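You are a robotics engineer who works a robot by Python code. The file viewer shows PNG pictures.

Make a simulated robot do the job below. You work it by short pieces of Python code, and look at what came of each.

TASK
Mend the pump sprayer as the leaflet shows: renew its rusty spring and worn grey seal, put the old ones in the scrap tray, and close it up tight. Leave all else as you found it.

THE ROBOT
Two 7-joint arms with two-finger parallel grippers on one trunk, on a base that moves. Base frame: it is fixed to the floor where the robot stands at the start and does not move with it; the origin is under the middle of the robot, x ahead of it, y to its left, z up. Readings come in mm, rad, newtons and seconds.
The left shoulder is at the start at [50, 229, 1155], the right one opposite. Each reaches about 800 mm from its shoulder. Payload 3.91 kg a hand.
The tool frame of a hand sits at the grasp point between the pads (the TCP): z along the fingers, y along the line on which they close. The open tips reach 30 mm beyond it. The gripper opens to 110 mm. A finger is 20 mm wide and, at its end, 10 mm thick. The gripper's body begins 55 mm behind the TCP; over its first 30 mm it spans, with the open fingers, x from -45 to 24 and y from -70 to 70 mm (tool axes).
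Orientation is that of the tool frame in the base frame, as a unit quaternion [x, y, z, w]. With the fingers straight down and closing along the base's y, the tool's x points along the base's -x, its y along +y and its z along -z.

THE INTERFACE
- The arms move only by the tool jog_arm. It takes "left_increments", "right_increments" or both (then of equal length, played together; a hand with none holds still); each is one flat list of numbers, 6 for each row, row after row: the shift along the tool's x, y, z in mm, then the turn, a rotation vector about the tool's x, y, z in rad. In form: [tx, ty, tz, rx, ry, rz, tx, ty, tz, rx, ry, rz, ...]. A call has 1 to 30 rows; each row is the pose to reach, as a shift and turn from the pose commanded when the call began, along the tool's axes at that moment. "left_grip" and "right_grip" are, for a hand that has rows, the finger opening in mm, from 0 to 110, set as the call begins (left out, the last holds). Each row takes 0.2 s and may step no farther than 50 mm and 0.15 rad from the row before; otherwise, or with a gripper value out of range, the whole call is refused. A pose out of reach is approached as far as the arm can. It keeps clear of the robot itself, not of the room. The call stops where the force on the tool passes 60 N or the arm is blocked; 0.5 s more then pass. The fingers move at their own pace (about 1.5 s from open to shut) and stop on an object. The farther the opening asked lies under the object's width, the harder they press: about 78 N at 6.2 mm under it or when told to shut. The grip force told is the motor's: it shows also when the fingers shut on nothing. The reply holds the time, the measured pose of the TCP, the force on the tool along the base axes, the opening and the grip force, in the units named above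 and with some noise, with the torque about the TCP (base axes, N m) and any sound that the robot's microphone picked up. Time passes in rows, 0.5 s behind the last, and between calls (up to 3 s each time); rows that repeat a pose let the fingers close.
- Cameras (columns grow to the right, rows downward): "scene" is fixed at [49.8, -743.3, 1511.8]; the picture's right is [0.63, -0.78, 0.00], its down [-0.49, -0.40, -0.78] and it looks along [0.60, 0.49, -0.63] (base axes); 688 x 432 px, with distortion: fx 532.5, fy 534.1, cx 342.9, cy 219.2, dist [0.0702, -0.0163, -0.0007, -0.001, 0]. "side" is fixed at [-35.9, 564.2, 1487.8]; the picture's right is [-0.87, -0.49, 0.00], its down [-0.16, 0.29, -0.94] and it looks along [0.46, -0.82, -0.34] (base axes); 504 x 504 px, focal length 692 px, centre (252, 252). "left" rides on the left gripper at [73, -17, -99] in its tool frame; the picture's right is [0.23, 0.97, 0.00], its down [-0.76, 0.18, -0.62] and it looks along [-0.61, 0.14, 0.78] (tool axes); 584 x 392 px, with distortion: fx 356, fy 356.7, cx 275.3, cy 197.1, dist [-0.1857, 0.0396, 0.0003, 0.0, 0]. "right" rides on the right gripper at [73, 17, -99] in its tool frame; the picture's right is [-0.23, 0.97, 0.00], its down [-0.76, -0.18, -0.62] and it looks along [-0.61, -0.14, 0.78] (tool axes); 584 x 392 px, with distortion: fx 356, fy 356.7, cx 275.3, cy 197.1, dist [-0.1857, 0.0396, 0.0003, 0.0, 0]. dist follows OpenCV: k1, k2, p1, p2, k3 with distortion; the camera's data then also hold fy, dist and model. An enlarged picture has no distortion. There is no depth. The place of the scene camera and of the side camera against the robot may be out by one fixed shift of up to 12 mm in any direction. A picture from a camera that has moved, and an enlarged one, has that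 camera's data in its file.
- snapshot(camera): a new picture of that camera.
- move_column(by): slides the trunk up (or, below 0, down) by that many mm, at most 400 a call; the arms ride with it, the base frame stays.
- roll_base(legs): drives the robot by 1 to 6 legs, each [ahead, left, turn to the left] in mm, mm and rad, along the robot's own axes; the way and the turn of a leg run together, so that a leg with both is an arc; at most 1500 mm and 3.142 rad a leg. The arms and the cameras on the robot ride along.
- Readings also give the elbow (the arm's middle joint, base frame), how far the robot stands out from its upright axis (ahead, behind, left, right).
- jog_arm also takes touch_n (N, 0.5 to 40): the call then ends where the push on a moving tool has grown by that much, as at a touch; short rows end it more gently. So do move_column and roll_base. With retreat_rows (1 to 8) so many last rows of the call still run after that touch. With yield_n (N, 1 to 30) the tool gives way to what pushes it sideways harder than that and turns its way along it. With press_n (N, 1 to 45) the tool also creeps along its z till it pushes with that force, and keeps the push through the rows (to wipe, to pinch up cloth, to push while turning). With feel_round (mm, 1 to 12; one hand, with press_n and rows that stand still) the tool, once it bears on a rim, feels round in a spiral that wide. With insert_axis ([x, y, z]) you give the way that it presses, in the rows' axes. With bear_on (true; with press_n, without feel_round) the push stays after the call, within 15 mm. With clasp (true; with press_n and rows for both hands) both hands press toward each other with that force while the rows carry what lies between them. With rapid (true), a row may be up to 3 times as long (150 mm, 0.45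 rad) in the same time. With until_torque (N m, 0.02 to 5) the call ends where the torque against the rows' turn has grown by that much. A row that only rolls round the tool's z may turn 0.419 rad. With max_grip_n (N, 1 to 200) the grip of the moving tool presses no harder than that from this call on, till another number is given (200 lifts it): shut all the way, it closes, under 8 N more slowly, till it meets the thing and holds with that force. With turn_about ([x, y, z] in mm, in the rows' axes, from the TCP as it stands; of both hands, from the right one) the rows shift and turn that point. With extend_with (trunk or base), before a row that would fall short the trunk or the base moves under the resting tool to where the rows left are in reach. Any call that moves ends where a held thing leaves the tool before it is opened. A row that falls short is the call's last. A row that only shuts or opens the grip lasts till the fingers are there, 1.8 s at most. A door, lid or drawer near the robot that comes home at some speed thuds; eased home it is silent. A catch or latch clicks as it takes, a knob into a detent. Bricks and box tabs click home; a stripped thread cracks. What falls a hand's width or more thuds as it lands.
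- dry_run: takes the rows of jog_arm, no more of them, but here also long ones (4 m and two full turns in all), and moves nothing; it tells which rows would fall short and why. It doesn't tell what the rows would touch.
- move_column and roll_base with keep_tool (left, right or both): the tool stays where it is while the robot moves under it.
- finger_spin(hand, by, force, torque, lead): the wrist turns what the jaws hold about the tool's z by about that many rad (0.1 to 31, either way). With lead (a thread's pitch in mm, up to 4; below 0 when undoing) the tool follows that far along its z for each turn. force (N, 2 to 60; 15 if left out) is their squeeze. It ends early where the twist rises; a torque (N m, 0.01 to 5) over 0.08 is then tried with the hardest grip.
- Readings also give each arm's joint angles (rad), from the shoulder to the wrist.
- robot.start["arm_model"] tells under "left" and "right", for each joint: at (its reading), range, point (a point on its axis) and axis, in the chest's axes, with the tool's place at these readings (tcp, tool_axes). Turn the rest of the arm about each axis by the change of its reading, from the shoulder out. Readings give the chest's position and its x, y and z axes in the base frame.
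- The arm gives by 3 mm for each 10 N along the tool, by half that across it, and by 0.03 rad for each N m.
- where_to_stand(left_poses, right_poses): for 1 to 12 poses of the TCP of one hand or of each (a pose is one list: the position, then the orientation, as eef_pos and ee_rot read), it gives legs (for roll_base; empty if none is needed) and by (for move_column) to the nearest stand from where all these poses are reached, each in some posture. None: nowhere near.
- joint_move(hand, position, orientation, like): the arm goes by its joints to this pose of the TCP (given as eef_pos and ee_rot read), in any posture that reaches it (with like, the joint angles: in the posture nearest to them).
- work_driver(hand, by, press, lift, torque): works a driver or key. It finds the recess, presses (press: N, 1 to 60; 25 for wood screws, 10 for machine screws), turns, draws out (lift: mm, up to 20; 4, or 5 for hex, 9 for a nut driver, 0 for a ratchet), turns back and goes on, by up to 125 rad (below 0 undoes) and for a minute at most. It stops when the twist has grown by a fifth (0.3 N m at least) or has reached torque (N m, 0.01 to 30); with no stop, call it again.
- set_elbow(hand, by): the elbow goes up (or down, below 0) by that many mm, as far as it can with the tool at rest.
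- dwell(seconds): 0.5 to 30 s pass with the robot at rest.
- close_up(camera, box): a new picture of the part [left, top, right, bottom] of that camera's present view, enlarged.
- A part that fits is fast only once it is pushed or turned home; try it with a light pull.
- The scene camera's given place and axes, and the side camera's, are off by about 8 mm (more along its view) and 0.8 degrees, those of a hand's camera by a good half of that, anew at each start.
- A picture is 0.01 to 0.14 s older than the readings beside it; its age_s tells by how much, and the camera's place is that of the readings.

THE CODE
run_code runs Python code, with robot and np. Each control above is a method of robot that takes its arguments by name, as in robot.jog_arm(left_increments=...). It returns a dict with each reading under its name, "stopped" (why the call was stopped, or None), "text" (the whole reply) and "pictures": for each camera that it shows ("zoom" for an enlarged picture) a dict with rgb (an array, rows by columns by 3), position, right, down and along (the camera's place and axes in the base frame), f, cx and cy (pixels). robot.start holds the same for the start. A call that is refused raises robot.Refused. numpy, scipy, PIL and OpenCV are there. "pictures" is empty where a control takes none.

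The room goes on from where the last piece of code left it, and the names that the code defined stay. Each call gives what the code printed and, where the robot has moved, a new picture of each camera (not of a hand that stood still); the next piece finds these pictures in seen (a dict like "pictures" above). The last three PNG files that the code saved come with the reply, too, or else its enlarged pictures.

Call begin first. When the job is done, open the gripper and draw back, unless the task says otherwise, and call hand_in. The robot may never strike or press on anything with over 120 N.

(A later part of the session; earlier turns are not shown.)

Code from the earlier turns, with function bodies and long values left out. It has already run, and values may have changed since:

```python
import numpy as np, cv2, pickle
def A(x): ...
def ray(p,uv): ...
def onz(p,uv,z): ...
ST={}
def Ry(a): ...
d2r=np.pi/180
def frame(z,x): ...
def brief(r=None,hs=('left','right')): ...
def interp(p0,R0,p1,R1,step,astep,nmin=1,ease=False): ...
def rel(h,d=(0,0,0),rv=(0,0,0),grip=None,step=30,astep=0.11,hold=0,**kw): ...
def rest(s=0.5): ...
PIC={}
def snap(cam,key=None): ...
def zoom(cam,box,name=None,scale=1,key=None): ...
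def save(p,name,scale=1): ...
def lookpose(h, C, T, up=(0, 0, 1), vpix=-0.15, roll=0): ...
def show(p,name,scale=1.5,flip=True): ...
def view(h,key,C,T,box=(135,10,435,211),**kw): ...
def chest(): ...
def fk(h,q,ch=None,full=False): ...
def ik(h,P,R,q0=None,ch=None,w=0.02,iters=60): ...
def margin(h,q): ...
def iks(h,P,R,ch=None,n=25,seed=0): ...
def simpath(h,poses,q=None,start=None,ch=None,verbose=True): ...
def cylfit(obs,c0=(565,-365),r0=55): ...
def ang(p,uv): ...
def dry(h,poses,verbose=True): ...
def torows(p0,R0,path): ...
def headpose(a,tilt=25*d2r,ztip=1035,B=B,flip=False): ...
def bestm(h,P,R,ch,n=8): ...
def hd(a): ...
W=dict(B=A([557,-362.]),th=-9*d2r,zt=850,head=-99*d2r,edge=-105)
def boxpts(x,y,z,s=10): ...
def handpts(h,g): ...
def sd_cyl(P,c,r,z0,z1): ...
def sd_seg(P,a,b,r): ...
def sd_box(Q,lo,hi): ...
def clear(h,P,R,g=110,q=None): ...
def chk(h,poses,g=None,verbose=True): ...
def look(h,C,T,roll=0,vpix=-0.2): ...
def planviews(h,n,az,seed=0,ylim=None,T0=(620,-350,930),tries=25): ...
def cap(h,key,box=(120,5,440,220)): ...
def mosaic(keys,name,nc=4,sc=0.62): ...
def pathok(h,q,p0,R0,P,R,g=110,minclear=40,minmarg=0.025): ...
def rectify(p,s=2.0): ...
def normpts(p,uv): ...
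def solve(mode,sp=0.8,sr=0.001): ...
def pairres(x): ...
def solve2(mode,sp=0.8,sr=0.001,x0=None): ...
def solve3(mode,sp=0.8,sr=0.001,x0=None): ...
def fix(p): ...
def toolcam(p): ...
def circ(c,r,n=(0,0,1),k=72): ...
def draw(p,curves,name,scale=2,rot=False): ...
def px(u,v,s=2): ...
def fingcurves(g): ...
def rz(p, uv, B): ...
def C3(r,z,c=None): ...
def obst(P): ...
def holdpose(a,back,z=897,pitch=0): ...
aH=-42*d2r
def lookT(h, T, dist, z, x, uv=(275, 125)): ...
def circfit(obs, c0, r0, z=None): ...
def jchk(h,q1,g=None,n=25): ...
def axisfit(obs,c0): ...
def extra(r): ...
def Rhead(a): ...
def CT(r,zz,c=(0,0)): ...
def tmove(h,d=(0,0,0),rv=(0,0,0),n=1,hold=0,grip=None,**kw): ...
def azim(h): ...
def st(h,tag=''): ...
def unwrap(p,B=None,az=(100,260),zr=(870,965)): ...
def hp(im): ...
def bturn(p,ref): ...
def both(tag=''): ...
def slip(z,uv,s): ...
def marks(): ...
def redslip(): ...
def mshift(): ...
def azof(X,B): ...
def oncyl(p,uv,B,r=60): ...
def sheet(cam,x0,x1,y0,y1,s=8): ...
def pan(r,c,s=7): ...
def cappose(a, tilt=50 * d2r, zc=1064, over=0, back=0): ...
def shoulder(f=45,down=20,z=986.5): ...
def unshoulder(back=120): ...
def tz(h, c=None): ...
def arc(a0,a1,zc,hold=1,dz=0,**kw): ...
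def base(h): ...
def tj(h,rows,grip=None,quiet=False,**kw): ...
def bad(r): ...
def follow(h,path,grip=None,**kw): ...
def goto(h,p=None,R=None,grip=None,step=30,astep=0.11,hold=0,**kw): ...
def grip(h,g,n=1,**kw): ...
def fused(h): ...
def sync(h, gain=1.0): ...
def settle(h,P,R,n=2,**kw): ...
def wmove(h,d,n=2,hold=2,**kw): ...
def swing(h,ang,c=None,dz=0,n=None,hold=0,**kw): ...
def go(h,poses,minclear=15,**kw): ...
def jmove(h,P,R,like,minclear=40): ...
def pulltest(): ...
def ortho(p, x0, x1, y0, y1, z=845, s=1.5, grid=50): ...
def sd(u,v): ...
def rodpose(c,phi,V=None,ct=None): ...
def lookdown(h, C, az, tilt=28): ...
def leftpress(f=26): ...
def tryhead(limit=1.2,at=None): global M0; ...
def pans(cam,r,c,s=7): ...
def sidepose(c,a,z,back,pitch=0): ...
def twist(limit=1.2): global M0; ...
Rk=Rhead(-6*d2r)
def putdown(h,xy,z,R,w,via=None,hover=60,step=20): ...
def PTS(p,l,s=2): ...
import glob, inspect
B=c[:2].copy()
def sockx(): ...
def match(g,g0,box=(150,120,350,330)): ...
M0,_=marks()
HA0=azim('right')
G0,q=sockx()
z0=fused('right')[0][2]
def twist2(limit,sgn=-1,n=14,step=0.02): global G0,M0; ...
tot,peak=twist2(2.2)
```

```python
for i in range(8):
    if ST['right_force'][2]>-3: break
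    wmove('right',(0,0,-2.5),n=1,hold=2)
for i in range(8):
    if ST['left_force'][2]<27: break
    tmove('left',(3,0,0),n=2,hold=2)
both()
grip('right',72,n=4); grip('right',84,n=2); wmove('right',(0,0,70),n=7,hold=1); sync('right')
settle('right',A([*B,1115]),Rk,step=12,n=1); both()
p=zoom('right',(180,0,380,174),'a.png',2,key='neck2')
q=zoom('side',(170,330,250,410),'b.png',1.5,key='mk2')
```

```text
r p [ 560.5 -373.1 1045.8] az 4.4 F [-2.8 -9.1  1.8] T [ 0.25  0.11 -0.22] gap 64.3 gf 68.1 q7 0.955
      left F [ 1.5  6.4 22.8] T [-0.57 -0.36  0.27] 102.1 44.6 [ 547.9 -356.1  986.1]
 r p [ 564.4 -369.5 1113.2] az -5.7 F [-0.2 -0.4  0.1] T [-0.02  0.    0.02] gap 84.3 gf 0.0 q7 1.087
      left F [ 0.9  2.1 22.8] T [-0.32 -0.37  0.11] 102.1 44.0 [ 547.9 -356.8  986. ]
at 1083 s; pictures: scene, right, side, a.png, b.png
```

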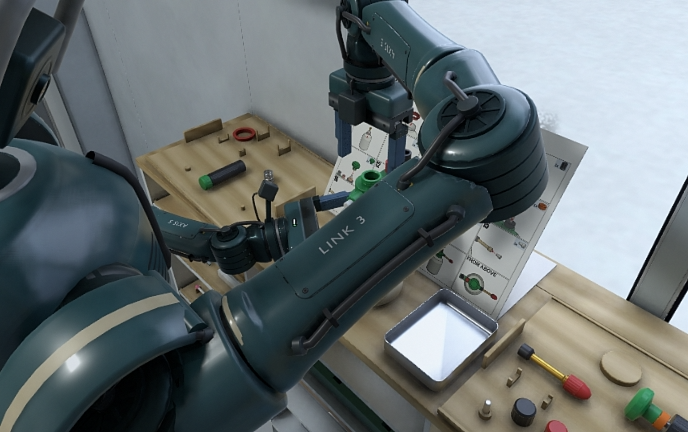

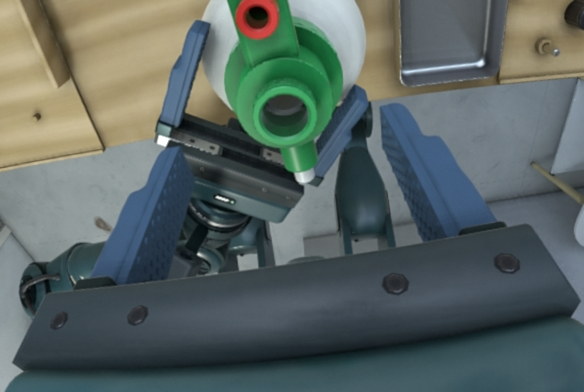

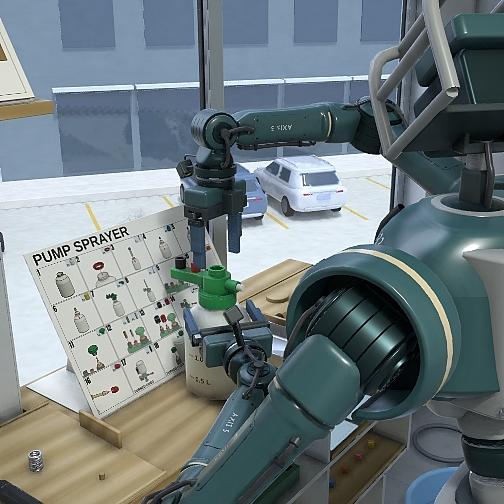

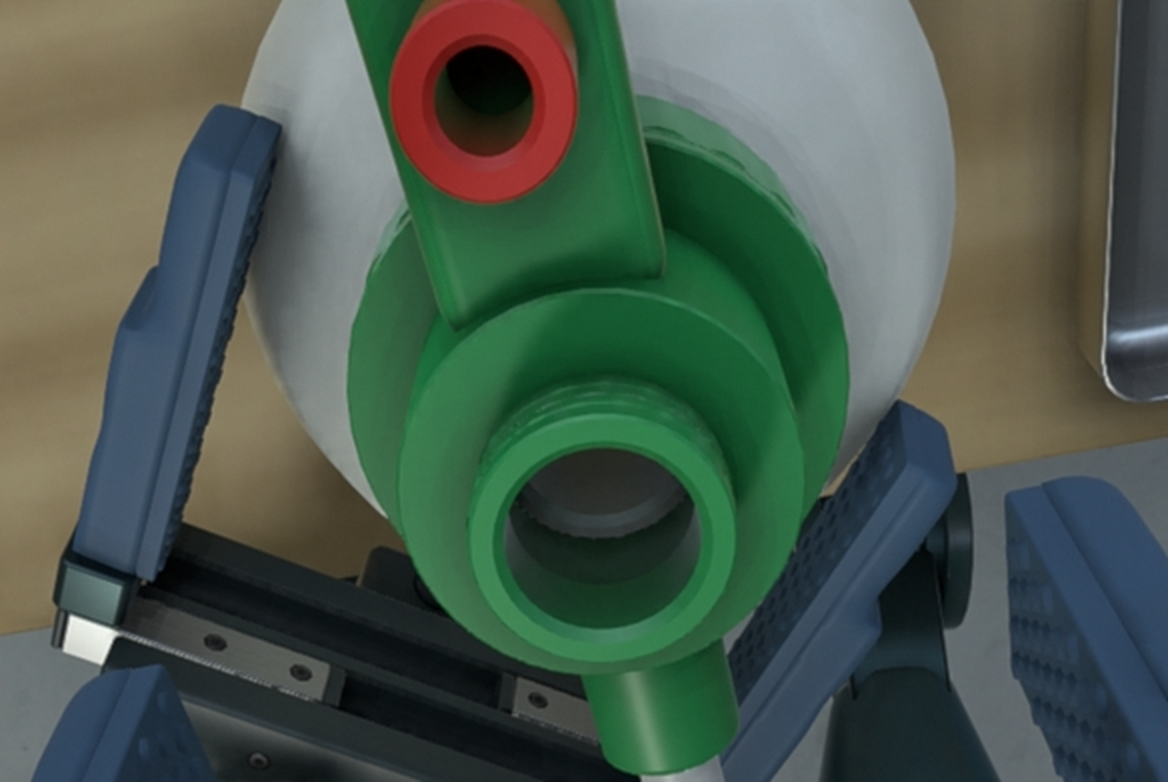

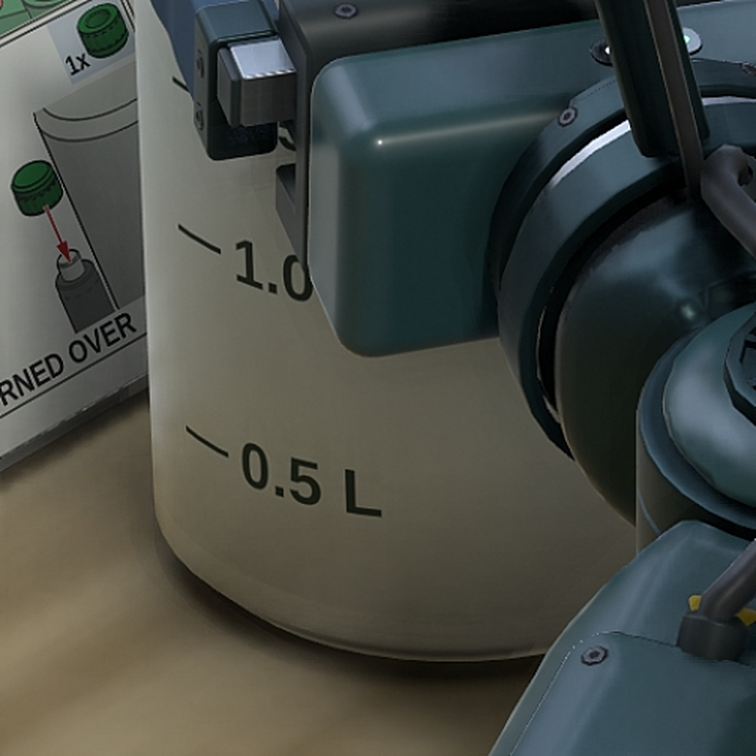

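```python
f=fix(PIC['neck2'])
c,res=circfit(PTS(f,[(470,538),(736,538),(603,413),(603,660),(509,450),(697,450),(509,625),(697,625)]),(560,-368),15,1067); print(c,res)
sk=onz(f,px(483,100),1071); print(sk, np.degrees(np.arctan2(sk[1]-c[1],sk[0]-c[0])), np.linalg.norm(sk[:2]-c[:2]))
# beam edge direction
for pic,e in ((f,[(350,10),(455,325)]),(f,[(612,5),(664,270)])):
    p0,p1=[onz(pic,px(*u),1052) for u in e]; print(np.degrees(np.arctan2(*(p0-p1)[1::-1])))
f1=fix(PIC['neck1'])
for pic,e in ((f1,[(375,3),(425,155)]),(f1,[(700,3),(709,92)])):
    p0,p1=[onz(pic,px(*u),1052) for u in e]; print(np.degrees(np.arctan2(*(p0-p1)[1::-1])))
q=fix(PIC['mk2']); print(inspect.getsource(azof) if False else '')
import types
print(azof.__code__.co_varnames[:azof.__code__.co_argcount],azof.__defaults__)
```

```text
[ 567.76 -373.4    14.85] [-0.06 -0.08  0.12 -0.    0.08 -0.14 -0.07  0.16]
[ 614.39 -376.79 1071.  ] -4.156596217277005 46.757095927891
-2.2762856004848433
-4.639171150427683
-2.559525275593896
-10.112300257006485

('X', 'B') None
at 1083 s; pictures: none, as the robot has not moved
```

```python
B=c[:2].copy(); W['B']=B; W['head']=(176)*d2r
p=snap('left','lj'); save(p,'a.png',2)
zoom('left',(150,0,400,168),'b.png',2)
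```

```text
at 1083 s; pictures: a.png, b.png
```

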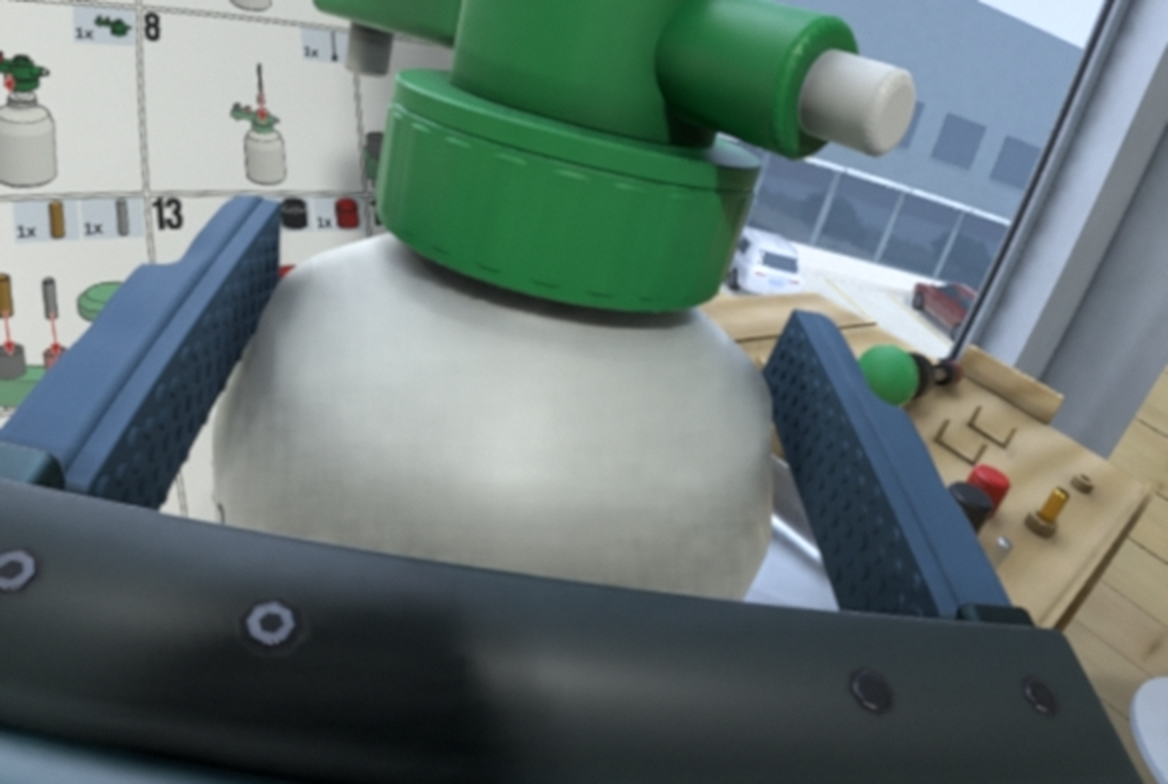

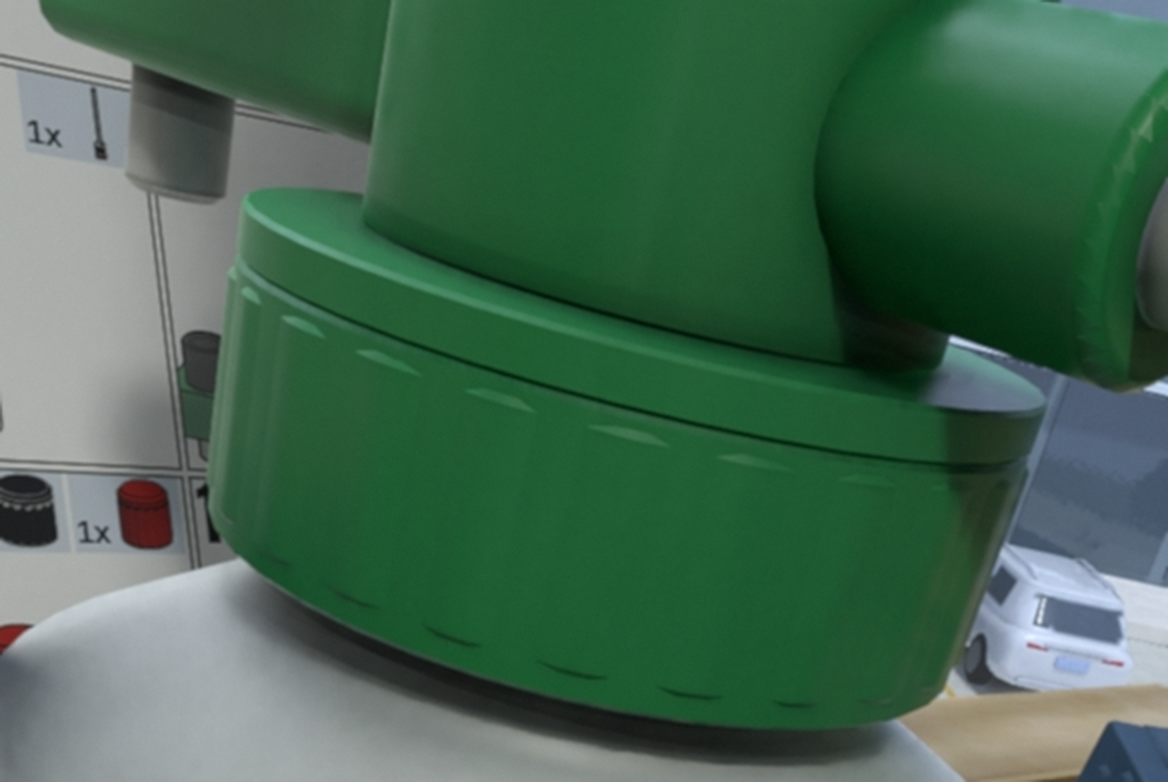

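```python
at=(176-180+90-44)*d2r
go('right',[(A([*B,1130]),Rhead(at))],grip=80,minclear=5,max_grip_n=200); settle('right',A([*B,1100]),Rhead(at),step=15)
r=goto('right',A([*B,1043]),Rhead(at),step=4,touch_n=3); 
leftpress(36); grip('left',92,n=5,max_grip_n=72); rest(); both()
for i in range(8):
    if ST['left_force'][2]>44: break
    tmove('left',(-2,0,0),n=2,hold=2)
grip('right',0,n=7,max_grip_n=6); rest(); both()
for i in range(12):
    tmove('right',rv=(0,0,-0.02),n=1,hold=2); print(round(azim('right'),1),ST['right_wrist_torque'],ST['right_force'],ST['right_finger_gap'],ST['right_gripper_force'])
    if ST['right_wrist_torque'][2]<-0.55: break
save(snap('right'),'a.png',1.5)
```

```text
r p [ 566.5 -372.1 1044.4] az 41.9 F [-0.1 -0.4 -0.1] T [-0.03 -0.02  0.  ] gap 80.2 gf 0.1 q7 0.305
      left F [ 0.2  2.1 34.9] T [-0.52 -0.41 -0.01] 101.7 76.0 [ 548.2 -355.3  985.1]
 r p [ 567.2 -373.  1043.3] az 42.1 F [ 2.8 -2.9  0.4] T [-0.06 -0.09  0.05] gap 65.9 gf 10.1 q7 0.297
      left F [-0.9  4.5 45.3] T [-0.48 -0.62  0.08] 101.7 76.1 [ 548.  -355.5  984.8]
42.6 [0.03, -0.02, -0.17] [2.9, -3.5, -0.1] 65.9 9.4
43.8 [-0.06, -0.08, -0.32] [3.1, -3.7, 0.5] 65.8 9.8
44.5 [-0.11, -0.05, -0.31] [1.7, -3.7, 0.8] 65.8 9.6
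45.6 [-0.14, -0.06, -0.35] [0.6, -4.2, 0.5] 65.5 8.5
47.0 [-0.06, -0.02, -0.33] [0.5, -3.2, 0.3] 65.4 7.8
48.5 [-0.13, -0.06, -0.21] [1.4, -3.8, 1.4] 65.5 7.0
49.5 [-0.04, -0.05, -0.26] [1.1, -6.1, 0.4] 65.5 6.0
50.0 [-0.07, -0.15, -0.49] [1.1, -5.2, 0.8] 65.5 6.2
50.7 [-0.08, -0.08, -0.97] [-0.7, -5.2, 0.5] 65.5 6.4
at 1110 s; pictures: scene, right, side, a.png
```

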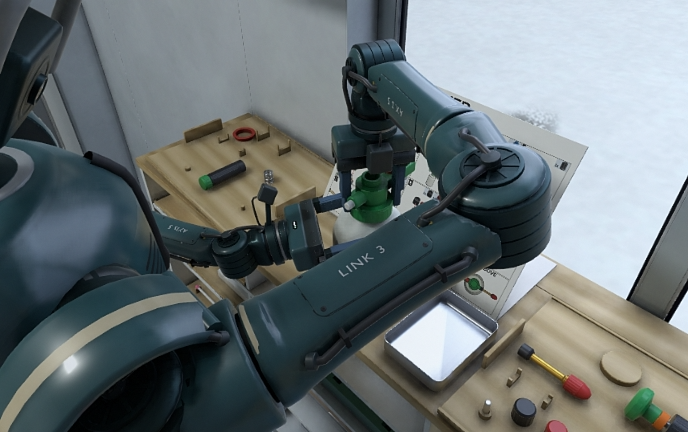

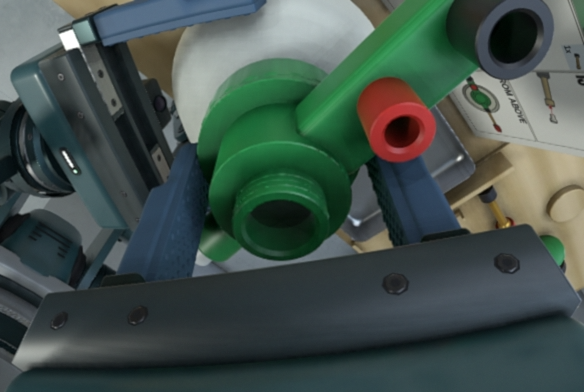

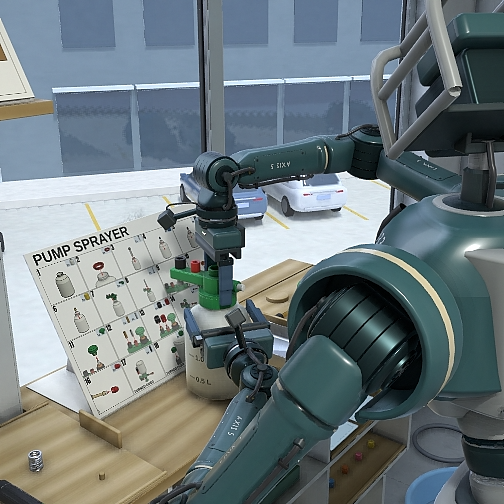

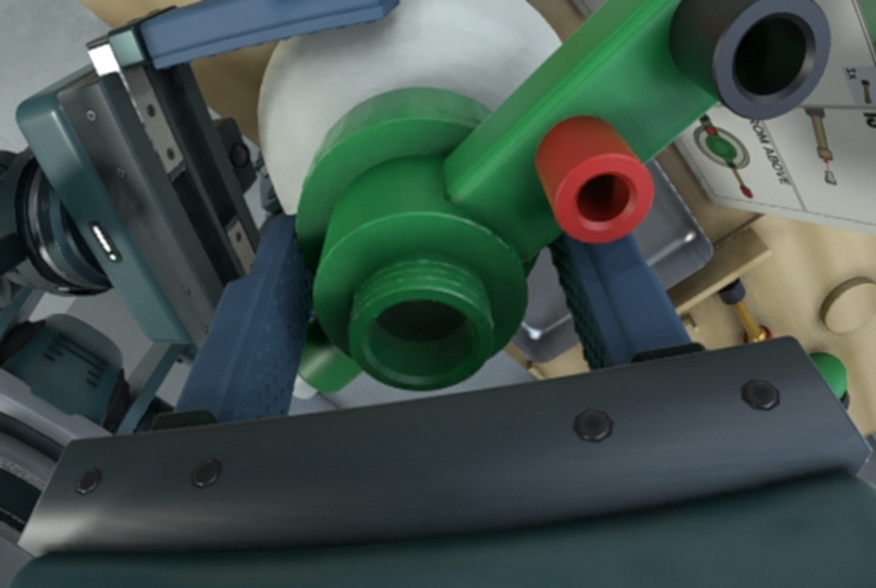

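```python
grip('right',0,n=4,max_grip_n=200); rest(); both()
def studx():
    q=zoom('left',(385,15,475,75)); return cv2.cvtColor(q['rgb'],cv2.COLOR_RGB2GRAY).astype(np.float32),q
def markx():
    q=zoom('side',(182,365,222,405)); return cv2.cvtColor(q['rgb'],cv2.COLOR_RGB2GRAY).astype(np.float32),q
S0,q=studx(); K0,k=markx(); save(np.hstack([cv2.resize(q['rgb'],(750,504)),k['rgb']]),'a.png',1)
HA0=azim('right'); tot=0; peak=0
def tstep(n,limit,step=0.02):
    global tot,peak
    for i in range(n):
        r=tmove('right',rv=(0,0,-step),n=1,hold=3); tot+=step; T=-ST['right_wrist_torque'][2]; peak=max(peak,T)
        k=markx()[0]
        print('hand %.1f T %.2f'%(azim('right')-HA0,T),'stud',match(studx()[0],S0,(200,130,430,330)),'mark',match(k,K0,(150,130,340,270)),'edge',match(k,K0,(30,230,120,330)),ST['right_force'],'LT',ST['left_wrist_torque'][2],ST['left_force'][2],ST['left_finger_gap'],ST['right_finger_gap'])
        if T>limit or T<peak-0.4 or r['stopped'] or extra(r): break
tstep(10,3.0)
save(np.hstack([cv2.resize(studx()[1]['rgb'],(750,504)),markx()[1]['rgb']]),'b.png',1)
```

```text
r p [ 567.7 -375.  1043.3] az 50.8 F [ 1.9 -3.2  0.3] T [ 0.03  0.17 -0.75] gap 64.6 gf 76.8 q7 0.148
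      left F [-1.4  2.6 46.1] T [-0.53 -0.63  0.74] 101.7 75.7 [ 548.  -355.5  984.8]
hand 0.2 T 1.12 stud (0, 0, 1.0) mark (0, 0, 0.99) edge (0, 1, 0.99) [0.1, -4.4, 0.7] LT 0.84 45.9 101.7 64.6
hand 0.6 T 1.50 stud (0, 0, 1.0) mark (2, 1, 0.99) edge (-2, 0, 0.99) [1.3, -2.5, 0.3] LT 1.05 46.3 101.7 64.6
hand 1.3 T 1.91 stud (0, 0, 0.99) mark (4, 3, 0.97) edge (-4, 0, 0.99) [0.8, -1.8, -0.3] LT 1.39 46.1 101.7 64.6
hand 1.8 T 2.27 stud (0, 0, 0.97) mark (5, 4, 0.94) edge (-6, 1, 0.99) [1.1, -2.8, 0.2] LT 1.77 45.5 101.7 64.6
hand 2.5 T 2.51 stud (1, 5, 0.97) mark (7, 5, 0.92) edge (-8, 2, 0.99) [2.7, -2.1, 0.6] LT 1.92 47.3 101.6 64.6
hand 3.3 T 2.76 stud (2, 9, 0.96) mark (10, 6, 0.87) edge (-11, 1, 0.99) [3.2, -0.8, 0.3] LT 2.12 45.9 101.5 64.6
hand 3.9 T 2.88 stud (2, 12, 0.95) mark (12, 8, 0.84) edge (-13, 2, 0.99) [4.0, -2.4, -0.3] LT 2.29 47.1 101.4 64.6
hand 4.6 T 2.95 stud (3, 13, 0.94) mark (14, 10, 0.81) edge (-15, 3, 0.98) [5.0, -2.8, -0.1] LT 2.33 47.5 101.2 64.6
hand 5.5 T 3.25 stud (4, 14, 0.93) mark (19, 11, 0.77) edge (-17, 2, 0.99) [4.3, 0.4, -0.1] LT 2.45 46.6 101.1 64.5
at 1121 s; pictures: scene, right, side, a.png, b.png
```

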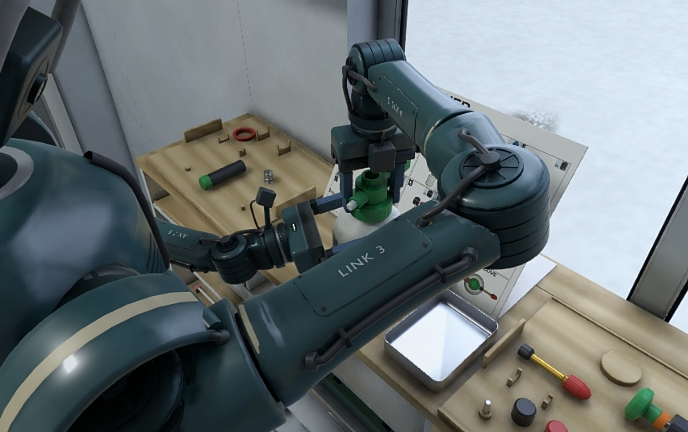

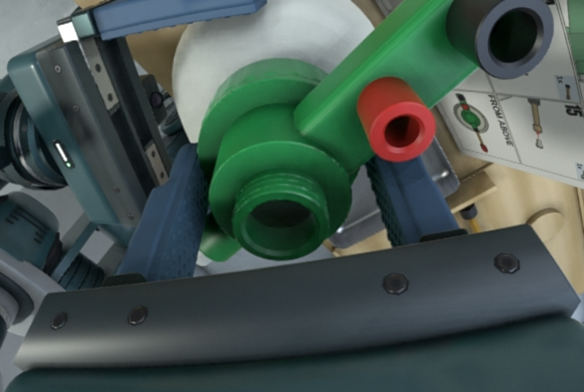

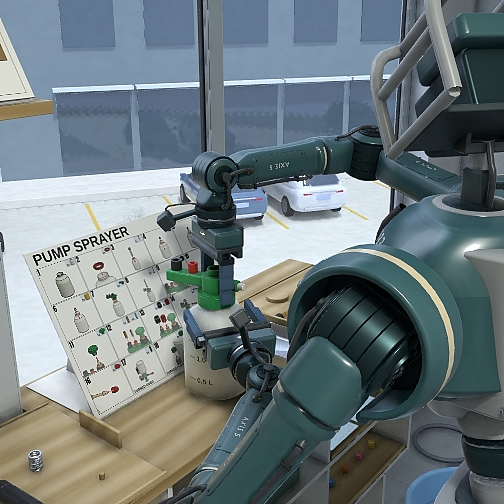

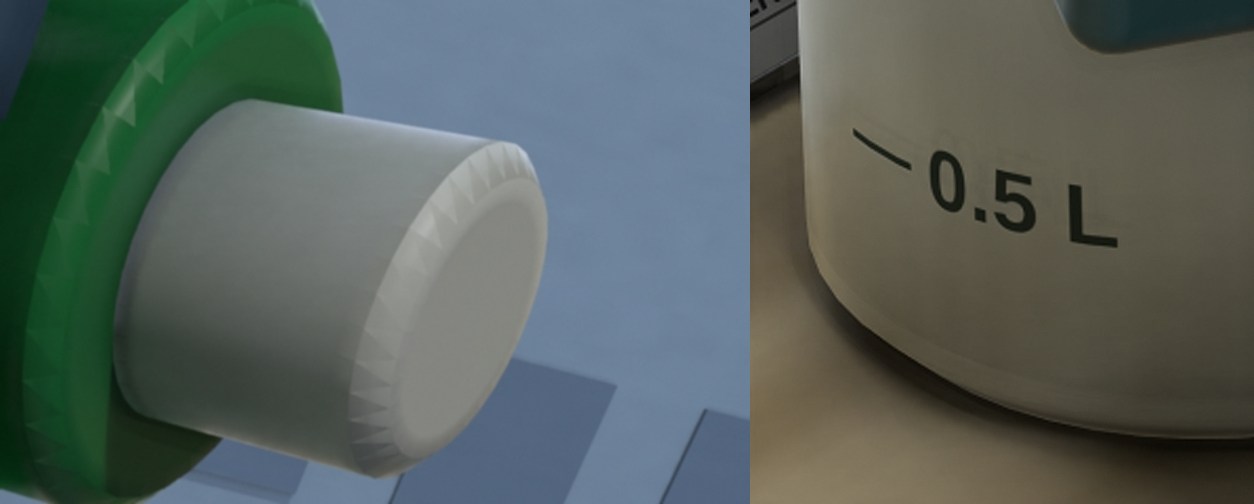

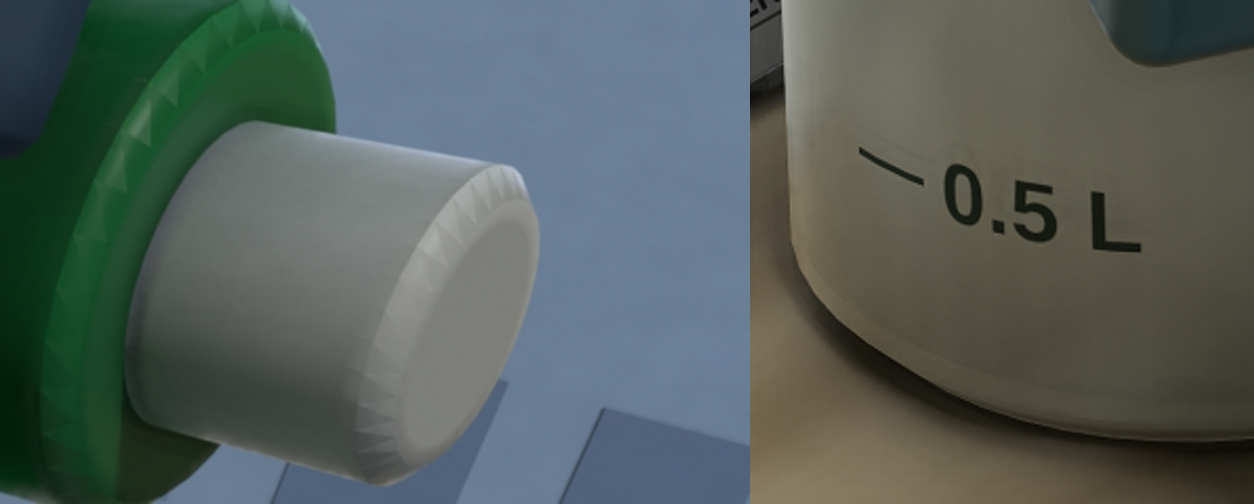

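```python
tmove('right',rv=(0,0,0.17),n=8,hold=2); both()
for i in range(5):
    if ST['right_wrist_torque'][2]>-0.2: break
    tmove('right',rv=(0,0,0.02),n=1,hold=2)
both(); print(match(studx()[0],S0,(200,130,430,330)))
```

```text
r p [ 568.7 -374.9 1044. ] az 53.0 F [ 4.7 -8.1  0.4] T [0.25 0.02 0.  ] gap 64.5 gf 76.2 q7 0.108
      left F [-4.3  7.8 46.3] T [-0.85 -0.68  0.58] 101.1 71.1 [ 547.2 -355.4  986.2]
 r p [ 568.7 -374.9 1044. ] az 53.0 F [ 4.7 -8.1  0.4] T [0.25 0.02 0.  ] gap 64.5 gf 76.2 q7 0.108
      left F [-4.3  7.8 46.3] T [-0.85 -0.68  0.58] 101.1 71.1 [ 547.2 -355.4  986.2]
(3, 15, 0.97)
at 1123 s; pictures: scene, right, left, side, 1531_zoom.png
```

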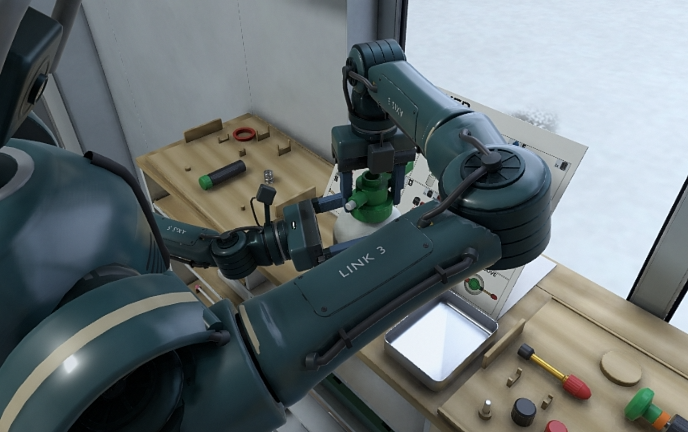

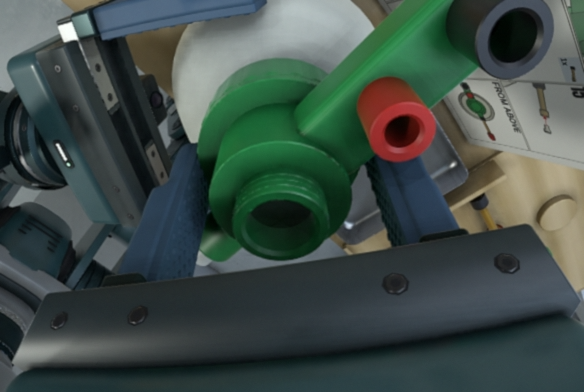

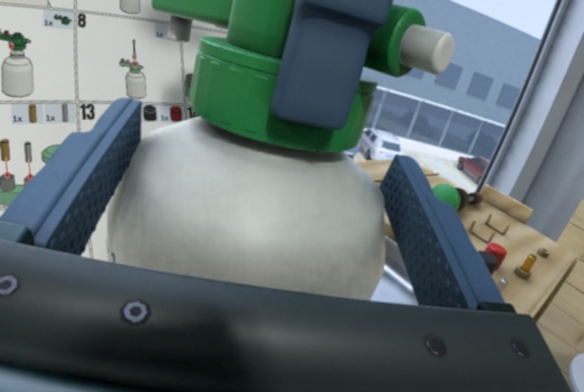

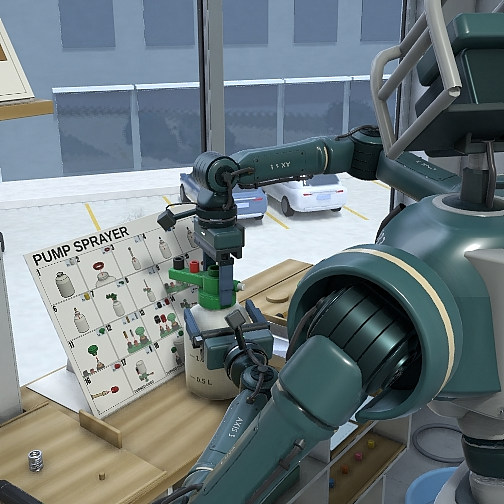

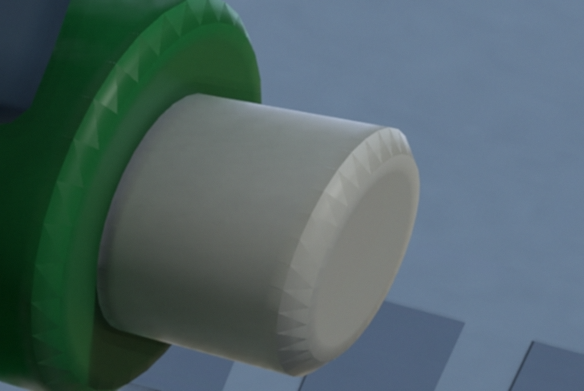

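```python
for i in range(4):
    if ST['left_force'][2]>50: break
    tmove('left',(-1.5,0,0),n=2,hold=2)
for i in range(14):
    wmove('right',(0,0,-2),n=1,hold=2)
    if ST['right_force'][2]>38: break
both()
S0,q=studx(); K0,k=markx(); HA0=azim('right'); tot=0; peak=0
tstep(14,3.9,0.025)
both()
```

```text
r p [ 568.3 -374.9 1044. ] az 52.6 F [  3.3 -13.   38.2] T [ 0.06  0.47 -0.19] gap 64.5 gf 76.4 q7 0.11
      left F [-1.4 10.8 49. ] T [-0.95 -0.7   0.34] 101.1 72.0 [ 547.  -355.3  985.9]
hand 0.3 T 0.89 stud (0, 0, 1.0) mark (1, 0, 0.99) edge (0, 0, 1.0) [2.2, -9.6, 37.4] LT 0.44 48.5 101.1 64.5
hand 0.4 T 1.28 stud (0, 0, 1.0) mark (3, 1, 0.99) edge (0, 0, 0.99) [1.3, -9.2, 36.6] LT 0.65 48.4 101.1 64.5
hand 1.1 T 1.73 stud (0, 0, 1.0) mark (5, 2, 0.98) edge (-1, 0, 0.98) [1.0, -8.6, 36.1] LT 0.9 48.7 101.1 64.5
hand 1.7 T 2.11 stud (0, 0, 0.99) mark (8, 4, 0.96) edge (-2, 2, 0.98) [1.9, -8.2, 36.1] LT 1.34 48.9 101.1 64.5
hand 2.3 T 2.38 stud (0, 0, 0.99) mark (10, 5, 0.94) edge (-4, 2, 0.98) [2.3, -8.5, 36.8] LT 1.65 49.2 101.1 64.5
hand 3.0 T 2.86 stud (0, 0, 0.98) mark (13, 6, 0.91) edge (-6, 2, 0.98) [4.1, -6.9, 35.7] LT 2.0 49.6 101.1 64.5
hand 3.6 T 3.28 stud (0, 0, 0.99) mark (15, 8, 0.88) edge (-7, 3, 0.98) [3.6, -6.3, 36.6] LT 2.35 48.4 101.1 64.5
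hand 4.4 T 3.62 stud (0, 1, 0.99) mark (18, 9, 0.85) edge (-10, 2, 0.98) [3.5, -5.0, 35.5] LT 2.53 49.8 101.1 64.5
hand 5.7 T 3.83 stud (-2, 4, 0.98) mark (23, 11, 0.81) edge (-13, 3, 0.98) [5.8, -4.5, 35.1] LT 2.65 48.1 101.0 64.5
hand 6.8 T 3.87 stud (-4, 9, 0.96) mark (29, 13, 0.77) edge (-14, 4, 0.99) [6.1, -4.3, 35.6] LT 2.7 47.8 100.7 64.5
hand 8.5 T 3.71 stud (5, 12, 0.95) mark (34, 13, 0.74) edge (-14, 4, 0.99) [4.7, -3.4, 34.9] LT 2.7 48.2 100.5 64.5
hand 10.6 T 3.43 stud (17, 16, 0.93) mark (36, 13, 0.73) edge (-14, 4, 0.99) [5.6, -4.9, 35.8] LT 2.68 47.4 100.5 64.5
 r p [ 569.  -373.  1044.5] az 63.2 F [ 5.6 -4.9 35.8] T [-0.06  0.56 -3.43] gap 64.5 gf 76.0 q7 -0.082
      left F [-10.1   7.7  47.4] T [-1.03 -0.93  2.68] 100.5 67.5 [ 544.4 -352.9  984.6]
at 1143 s; pictures: scene, right, left, side, 1579_zoom.png, 1581_zoom.png, 1582_zoom.png
```

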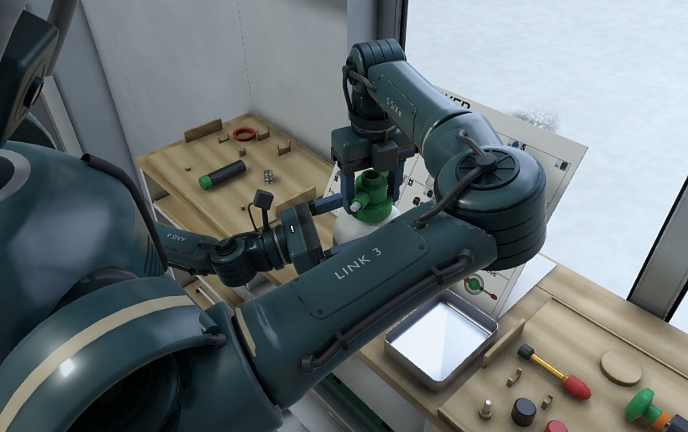

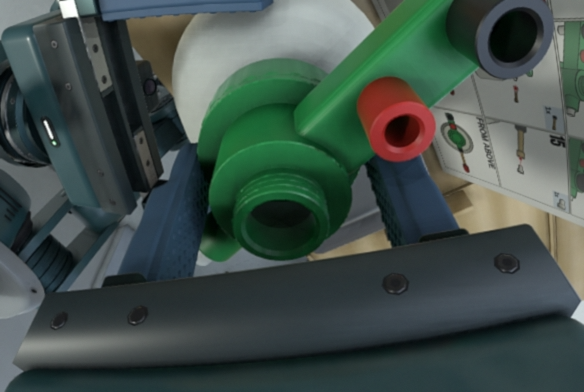

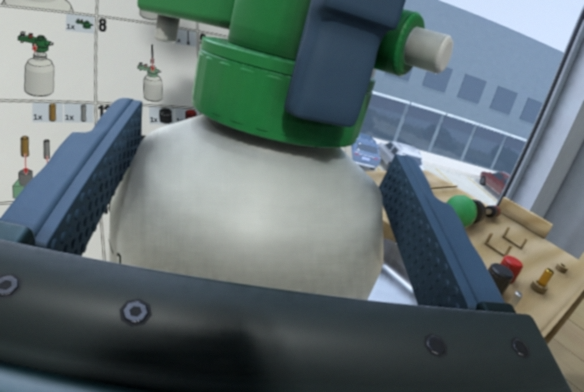

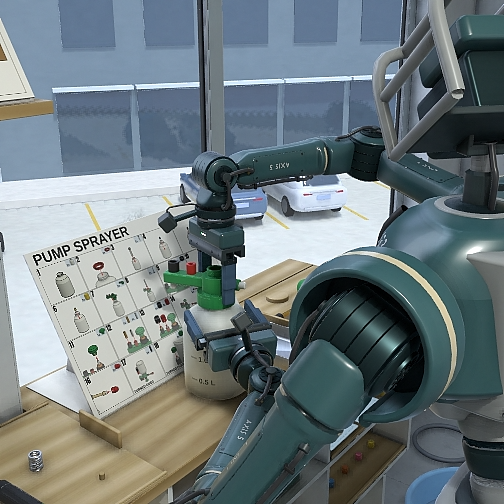

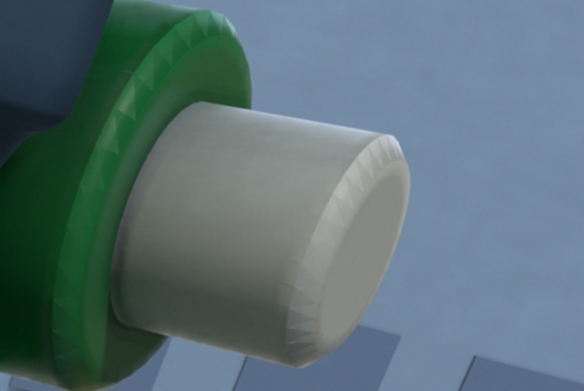

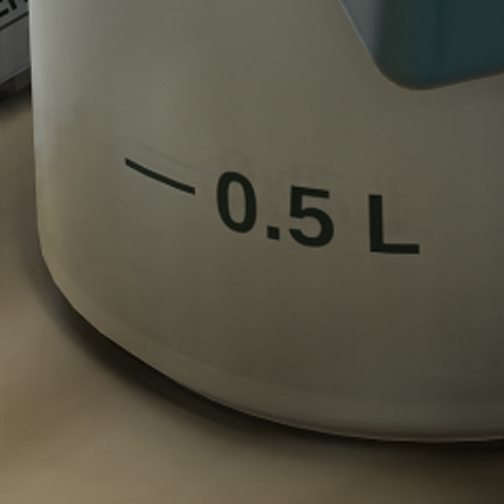

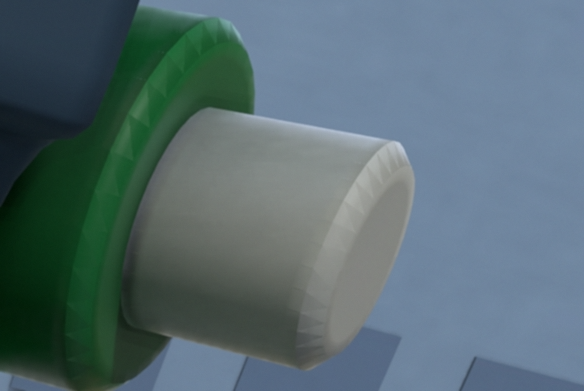

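```python
peak=0
for i in range(10):
    r=tmove('right',rv=(0,0,-0.025),n=1,hold=3); T=-ST['right_wrist_torque'][2]
    k=markx()[0]
    print('hand %.1f T %.2f'%(azim('right')-HA0,T),'mark',match(k,K0,(150,130,340,270)),'edge',match(k,K0,(30,230,120,330)),ST['right_force'],'LT',ST['left_wrist_torque'][2],ST['left_force'],ST['left_finger_gap'],ST['right_finger_gap'])
    if T>4.0 or T<0.6 or r['stopped'] or extra(r) or ST['left_finger_gap']<99: break
save(snap('left'),'a.png',1.5)
```

```text
hand 12.5 T 3.26 mark (38, 13, 0.72) edge (-14, 4, 0.99) [5.9, -5.8, 35.6] LT 2.64 [-9.6, 8.1, 47.4] 100.4 64.5
hand 14.4 T 2.96 mark (40, 13, 0.71) edge (-15, 2, 0.99) [7.5, -6.9, 35.6] LT 2.04 [-10.8, 13.3, 46.8] 100.1 64.5
hand 16.4 T 2.60 mark (43, 13, 0.7) edge (-14, 3, 0.98) [7.2, -6.8, 35.7] LT 2.06 [-11.2, 13.6, 47.2] 100.0 64.5
hand 19.0 T 2.12 mark (44, 13, 0.69) edge (-14, 2, 0.99) [8.8, -7.1, 35.9] LT 2.06 [-11.0, 13.2, 47.5] 100.0 64.5
hand 21.0 T 1.78 mark (44, 12, 0.69) edge (-14, 1, 0.98) [8.8, -7.5, 36.3] LT 2.06 [-10.8, 13.3, 46.8] 100.0 64.5
hand 23.1 T 1.41 mark (44, 12, 0.7) edge (-13, 2, 0.99) [7.7, -8.4, 35.2] LT 1.99 [-11.4, 13.3, 46.9] 100.0 64.5
hand 25.1 T 1.11 mark (43, 12, 0.7) edge (-13, 1, 0.98) [9.4, -10.2, 36.3] LT 1.84 [-10.7, 15.5, 47.5] 100.0 64.5
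hand 27.0 T 0.92 mark (41, 11, 0.71) edge (-13, 0, 0.98) [11.4, -10.7, 35.9] LT 1.73 [-10.5, 15.9, 47.4] 100.0 64.5
hand 28.7 T 0.82 mark (40, 10, 0.72) edge (-12, 0, 0.98) [10.9, -10.8, 35.4] LT 1.53 [-10.6, 15.5, 48.0] 100.0 64.5
hand 30.2 T 0.63 mark (39, 10, 0.73) edge (-12, -1, 0.98) [10.9, -9.9, 34.8] LT 1.36 [-10.2, 16.1, 47.5] 100.0 64.5
at 1152 s; pictures: scene, right, side, a.png
```

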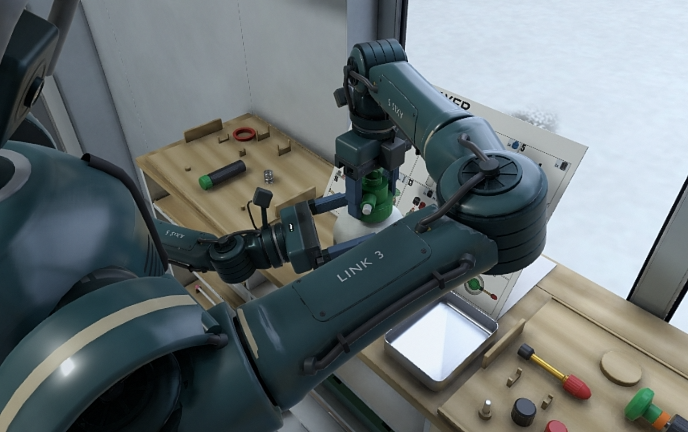

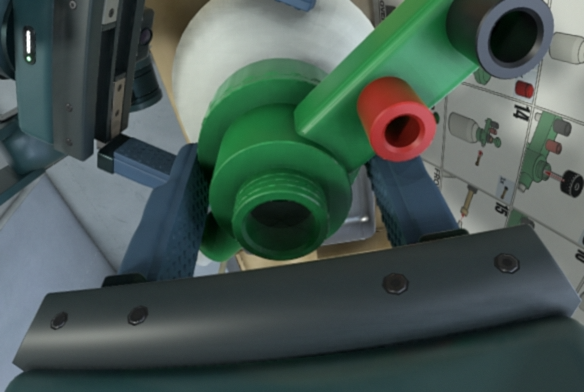

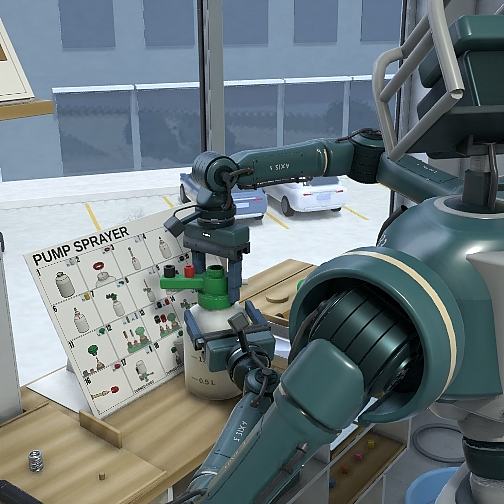

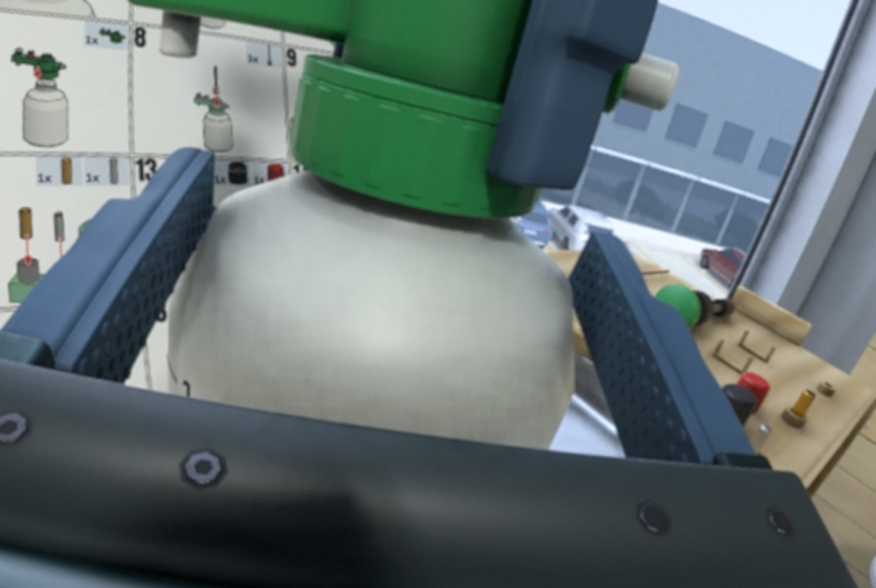

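```python
for i in range(12):
    if ST['right_force'][2]<4: break
    wmove('right',(0,0,-0+2.5),n=1,hold=1)
rest(); both()
grip('left',97,n=4,max_grip_n=20); both()
unshoulder(60); both(); print(fused('right')[0])
```

```text
r p [ 569.2 -376.3 1043.5] az 83.4 F [12.1 -9.4  2.8] T [ 0.24  0.1  -0.41] gap 64.5 gf 76.8 q7 -0.429
      left F [-11.3  16.8  49.8] T [-1.07 -1.03  0.76] 100.0 63.4 [ 544.5 -352.9  984.4]
 r p [ 568.3 -376.  1043.8] az 83.4 F [11.  -7.8  3.3] T [ 0.27  0.12 -0.44] gap 64.5 gf 76.4 q7 -0.429
      left F [-10.4  15.1  49.3] T [-0.83 -1.22  0.65] 101.2 24.9 [ 544.2 -351.3  982.6]
 r p [ 567.6 -372.6 1043.5] az 84.7 F [-1.5 -1.1  7.7] T [ 0.02 -0.02  0.03] gap 64.5 gf 75.6 q7 -0.436
      left F [-0.3  0.2 -0.3] T [-0.03  0.   -0.02] 110.1 0.1 [ 522.7 -331.7  980.5]
[ 567.88 -372.66 1044.1 ]
at 1164 s; pictures: scene, left, side
```

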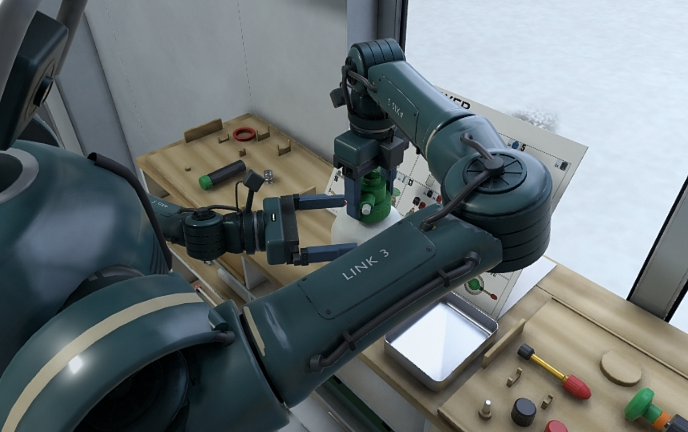

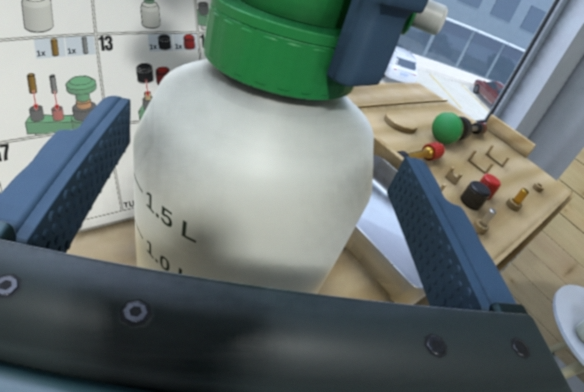

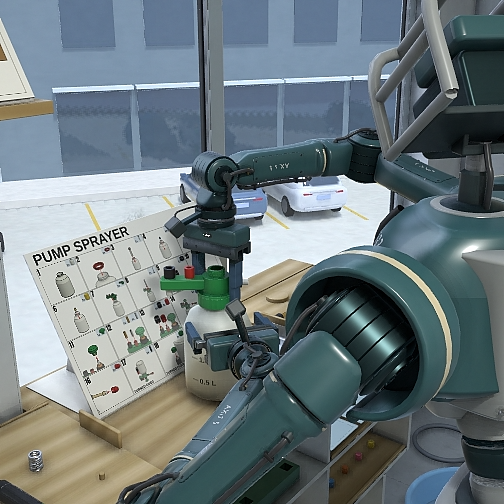

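```python
B=A([567.9,-372.7]); W['B']=B
wmove('right',(0,0,2),n=1,hold=2)
sync('left'); settle('left',*holdpose(aH,70,z=987.5),n=1)
def Lmark(name=None):
    q=fix(zoom('side',(182,365,222,405),name,1)); return q
def cylpt(p,uv,B,R=60):
    o,d=ray(p,uv); a=d[:2]@d[:2]; b=2*(o[:2]-B)@d[:2]; c=(o[:2]-B)@(o[:2]-B)-R*R; t=(-b-np.sqrt(b*b-4*a*c))/(2*a); X=o+t*d
    return np.degrees(np.arctan2(X[1]-B[1],X[0]-B[0]))%360,X[2]
pl=fix(snap('left','Lm3')); save(pl,'b.png',2)
q=Lmark('a.png'); PIC['Lm3s']=q
shoulder(f=30,down=14); both()
```

```text
l p [ 550.8 -356.1  984.9] az 140.5 F [-0.1  3.8 16.4] T [-0.22 -0.29  0.01] gap 106.0 gf 29.9 q7 -1.799
 r p [ 567.4 -372.7 1043.5] az 84.6 F [ 0.2 -2.   3.8] T [ 0.11 -0.03 -0.02] gap 64.5 gf 76.2 q7 -0.435
      left F [-0.1  3.8 16.4] T [-0.22 -0.29  0.01] 106.0 29.9 [ 550.8 -356.1  984.9]
at 1179 s; pictures: scene, left, side, b.png, a.png
```

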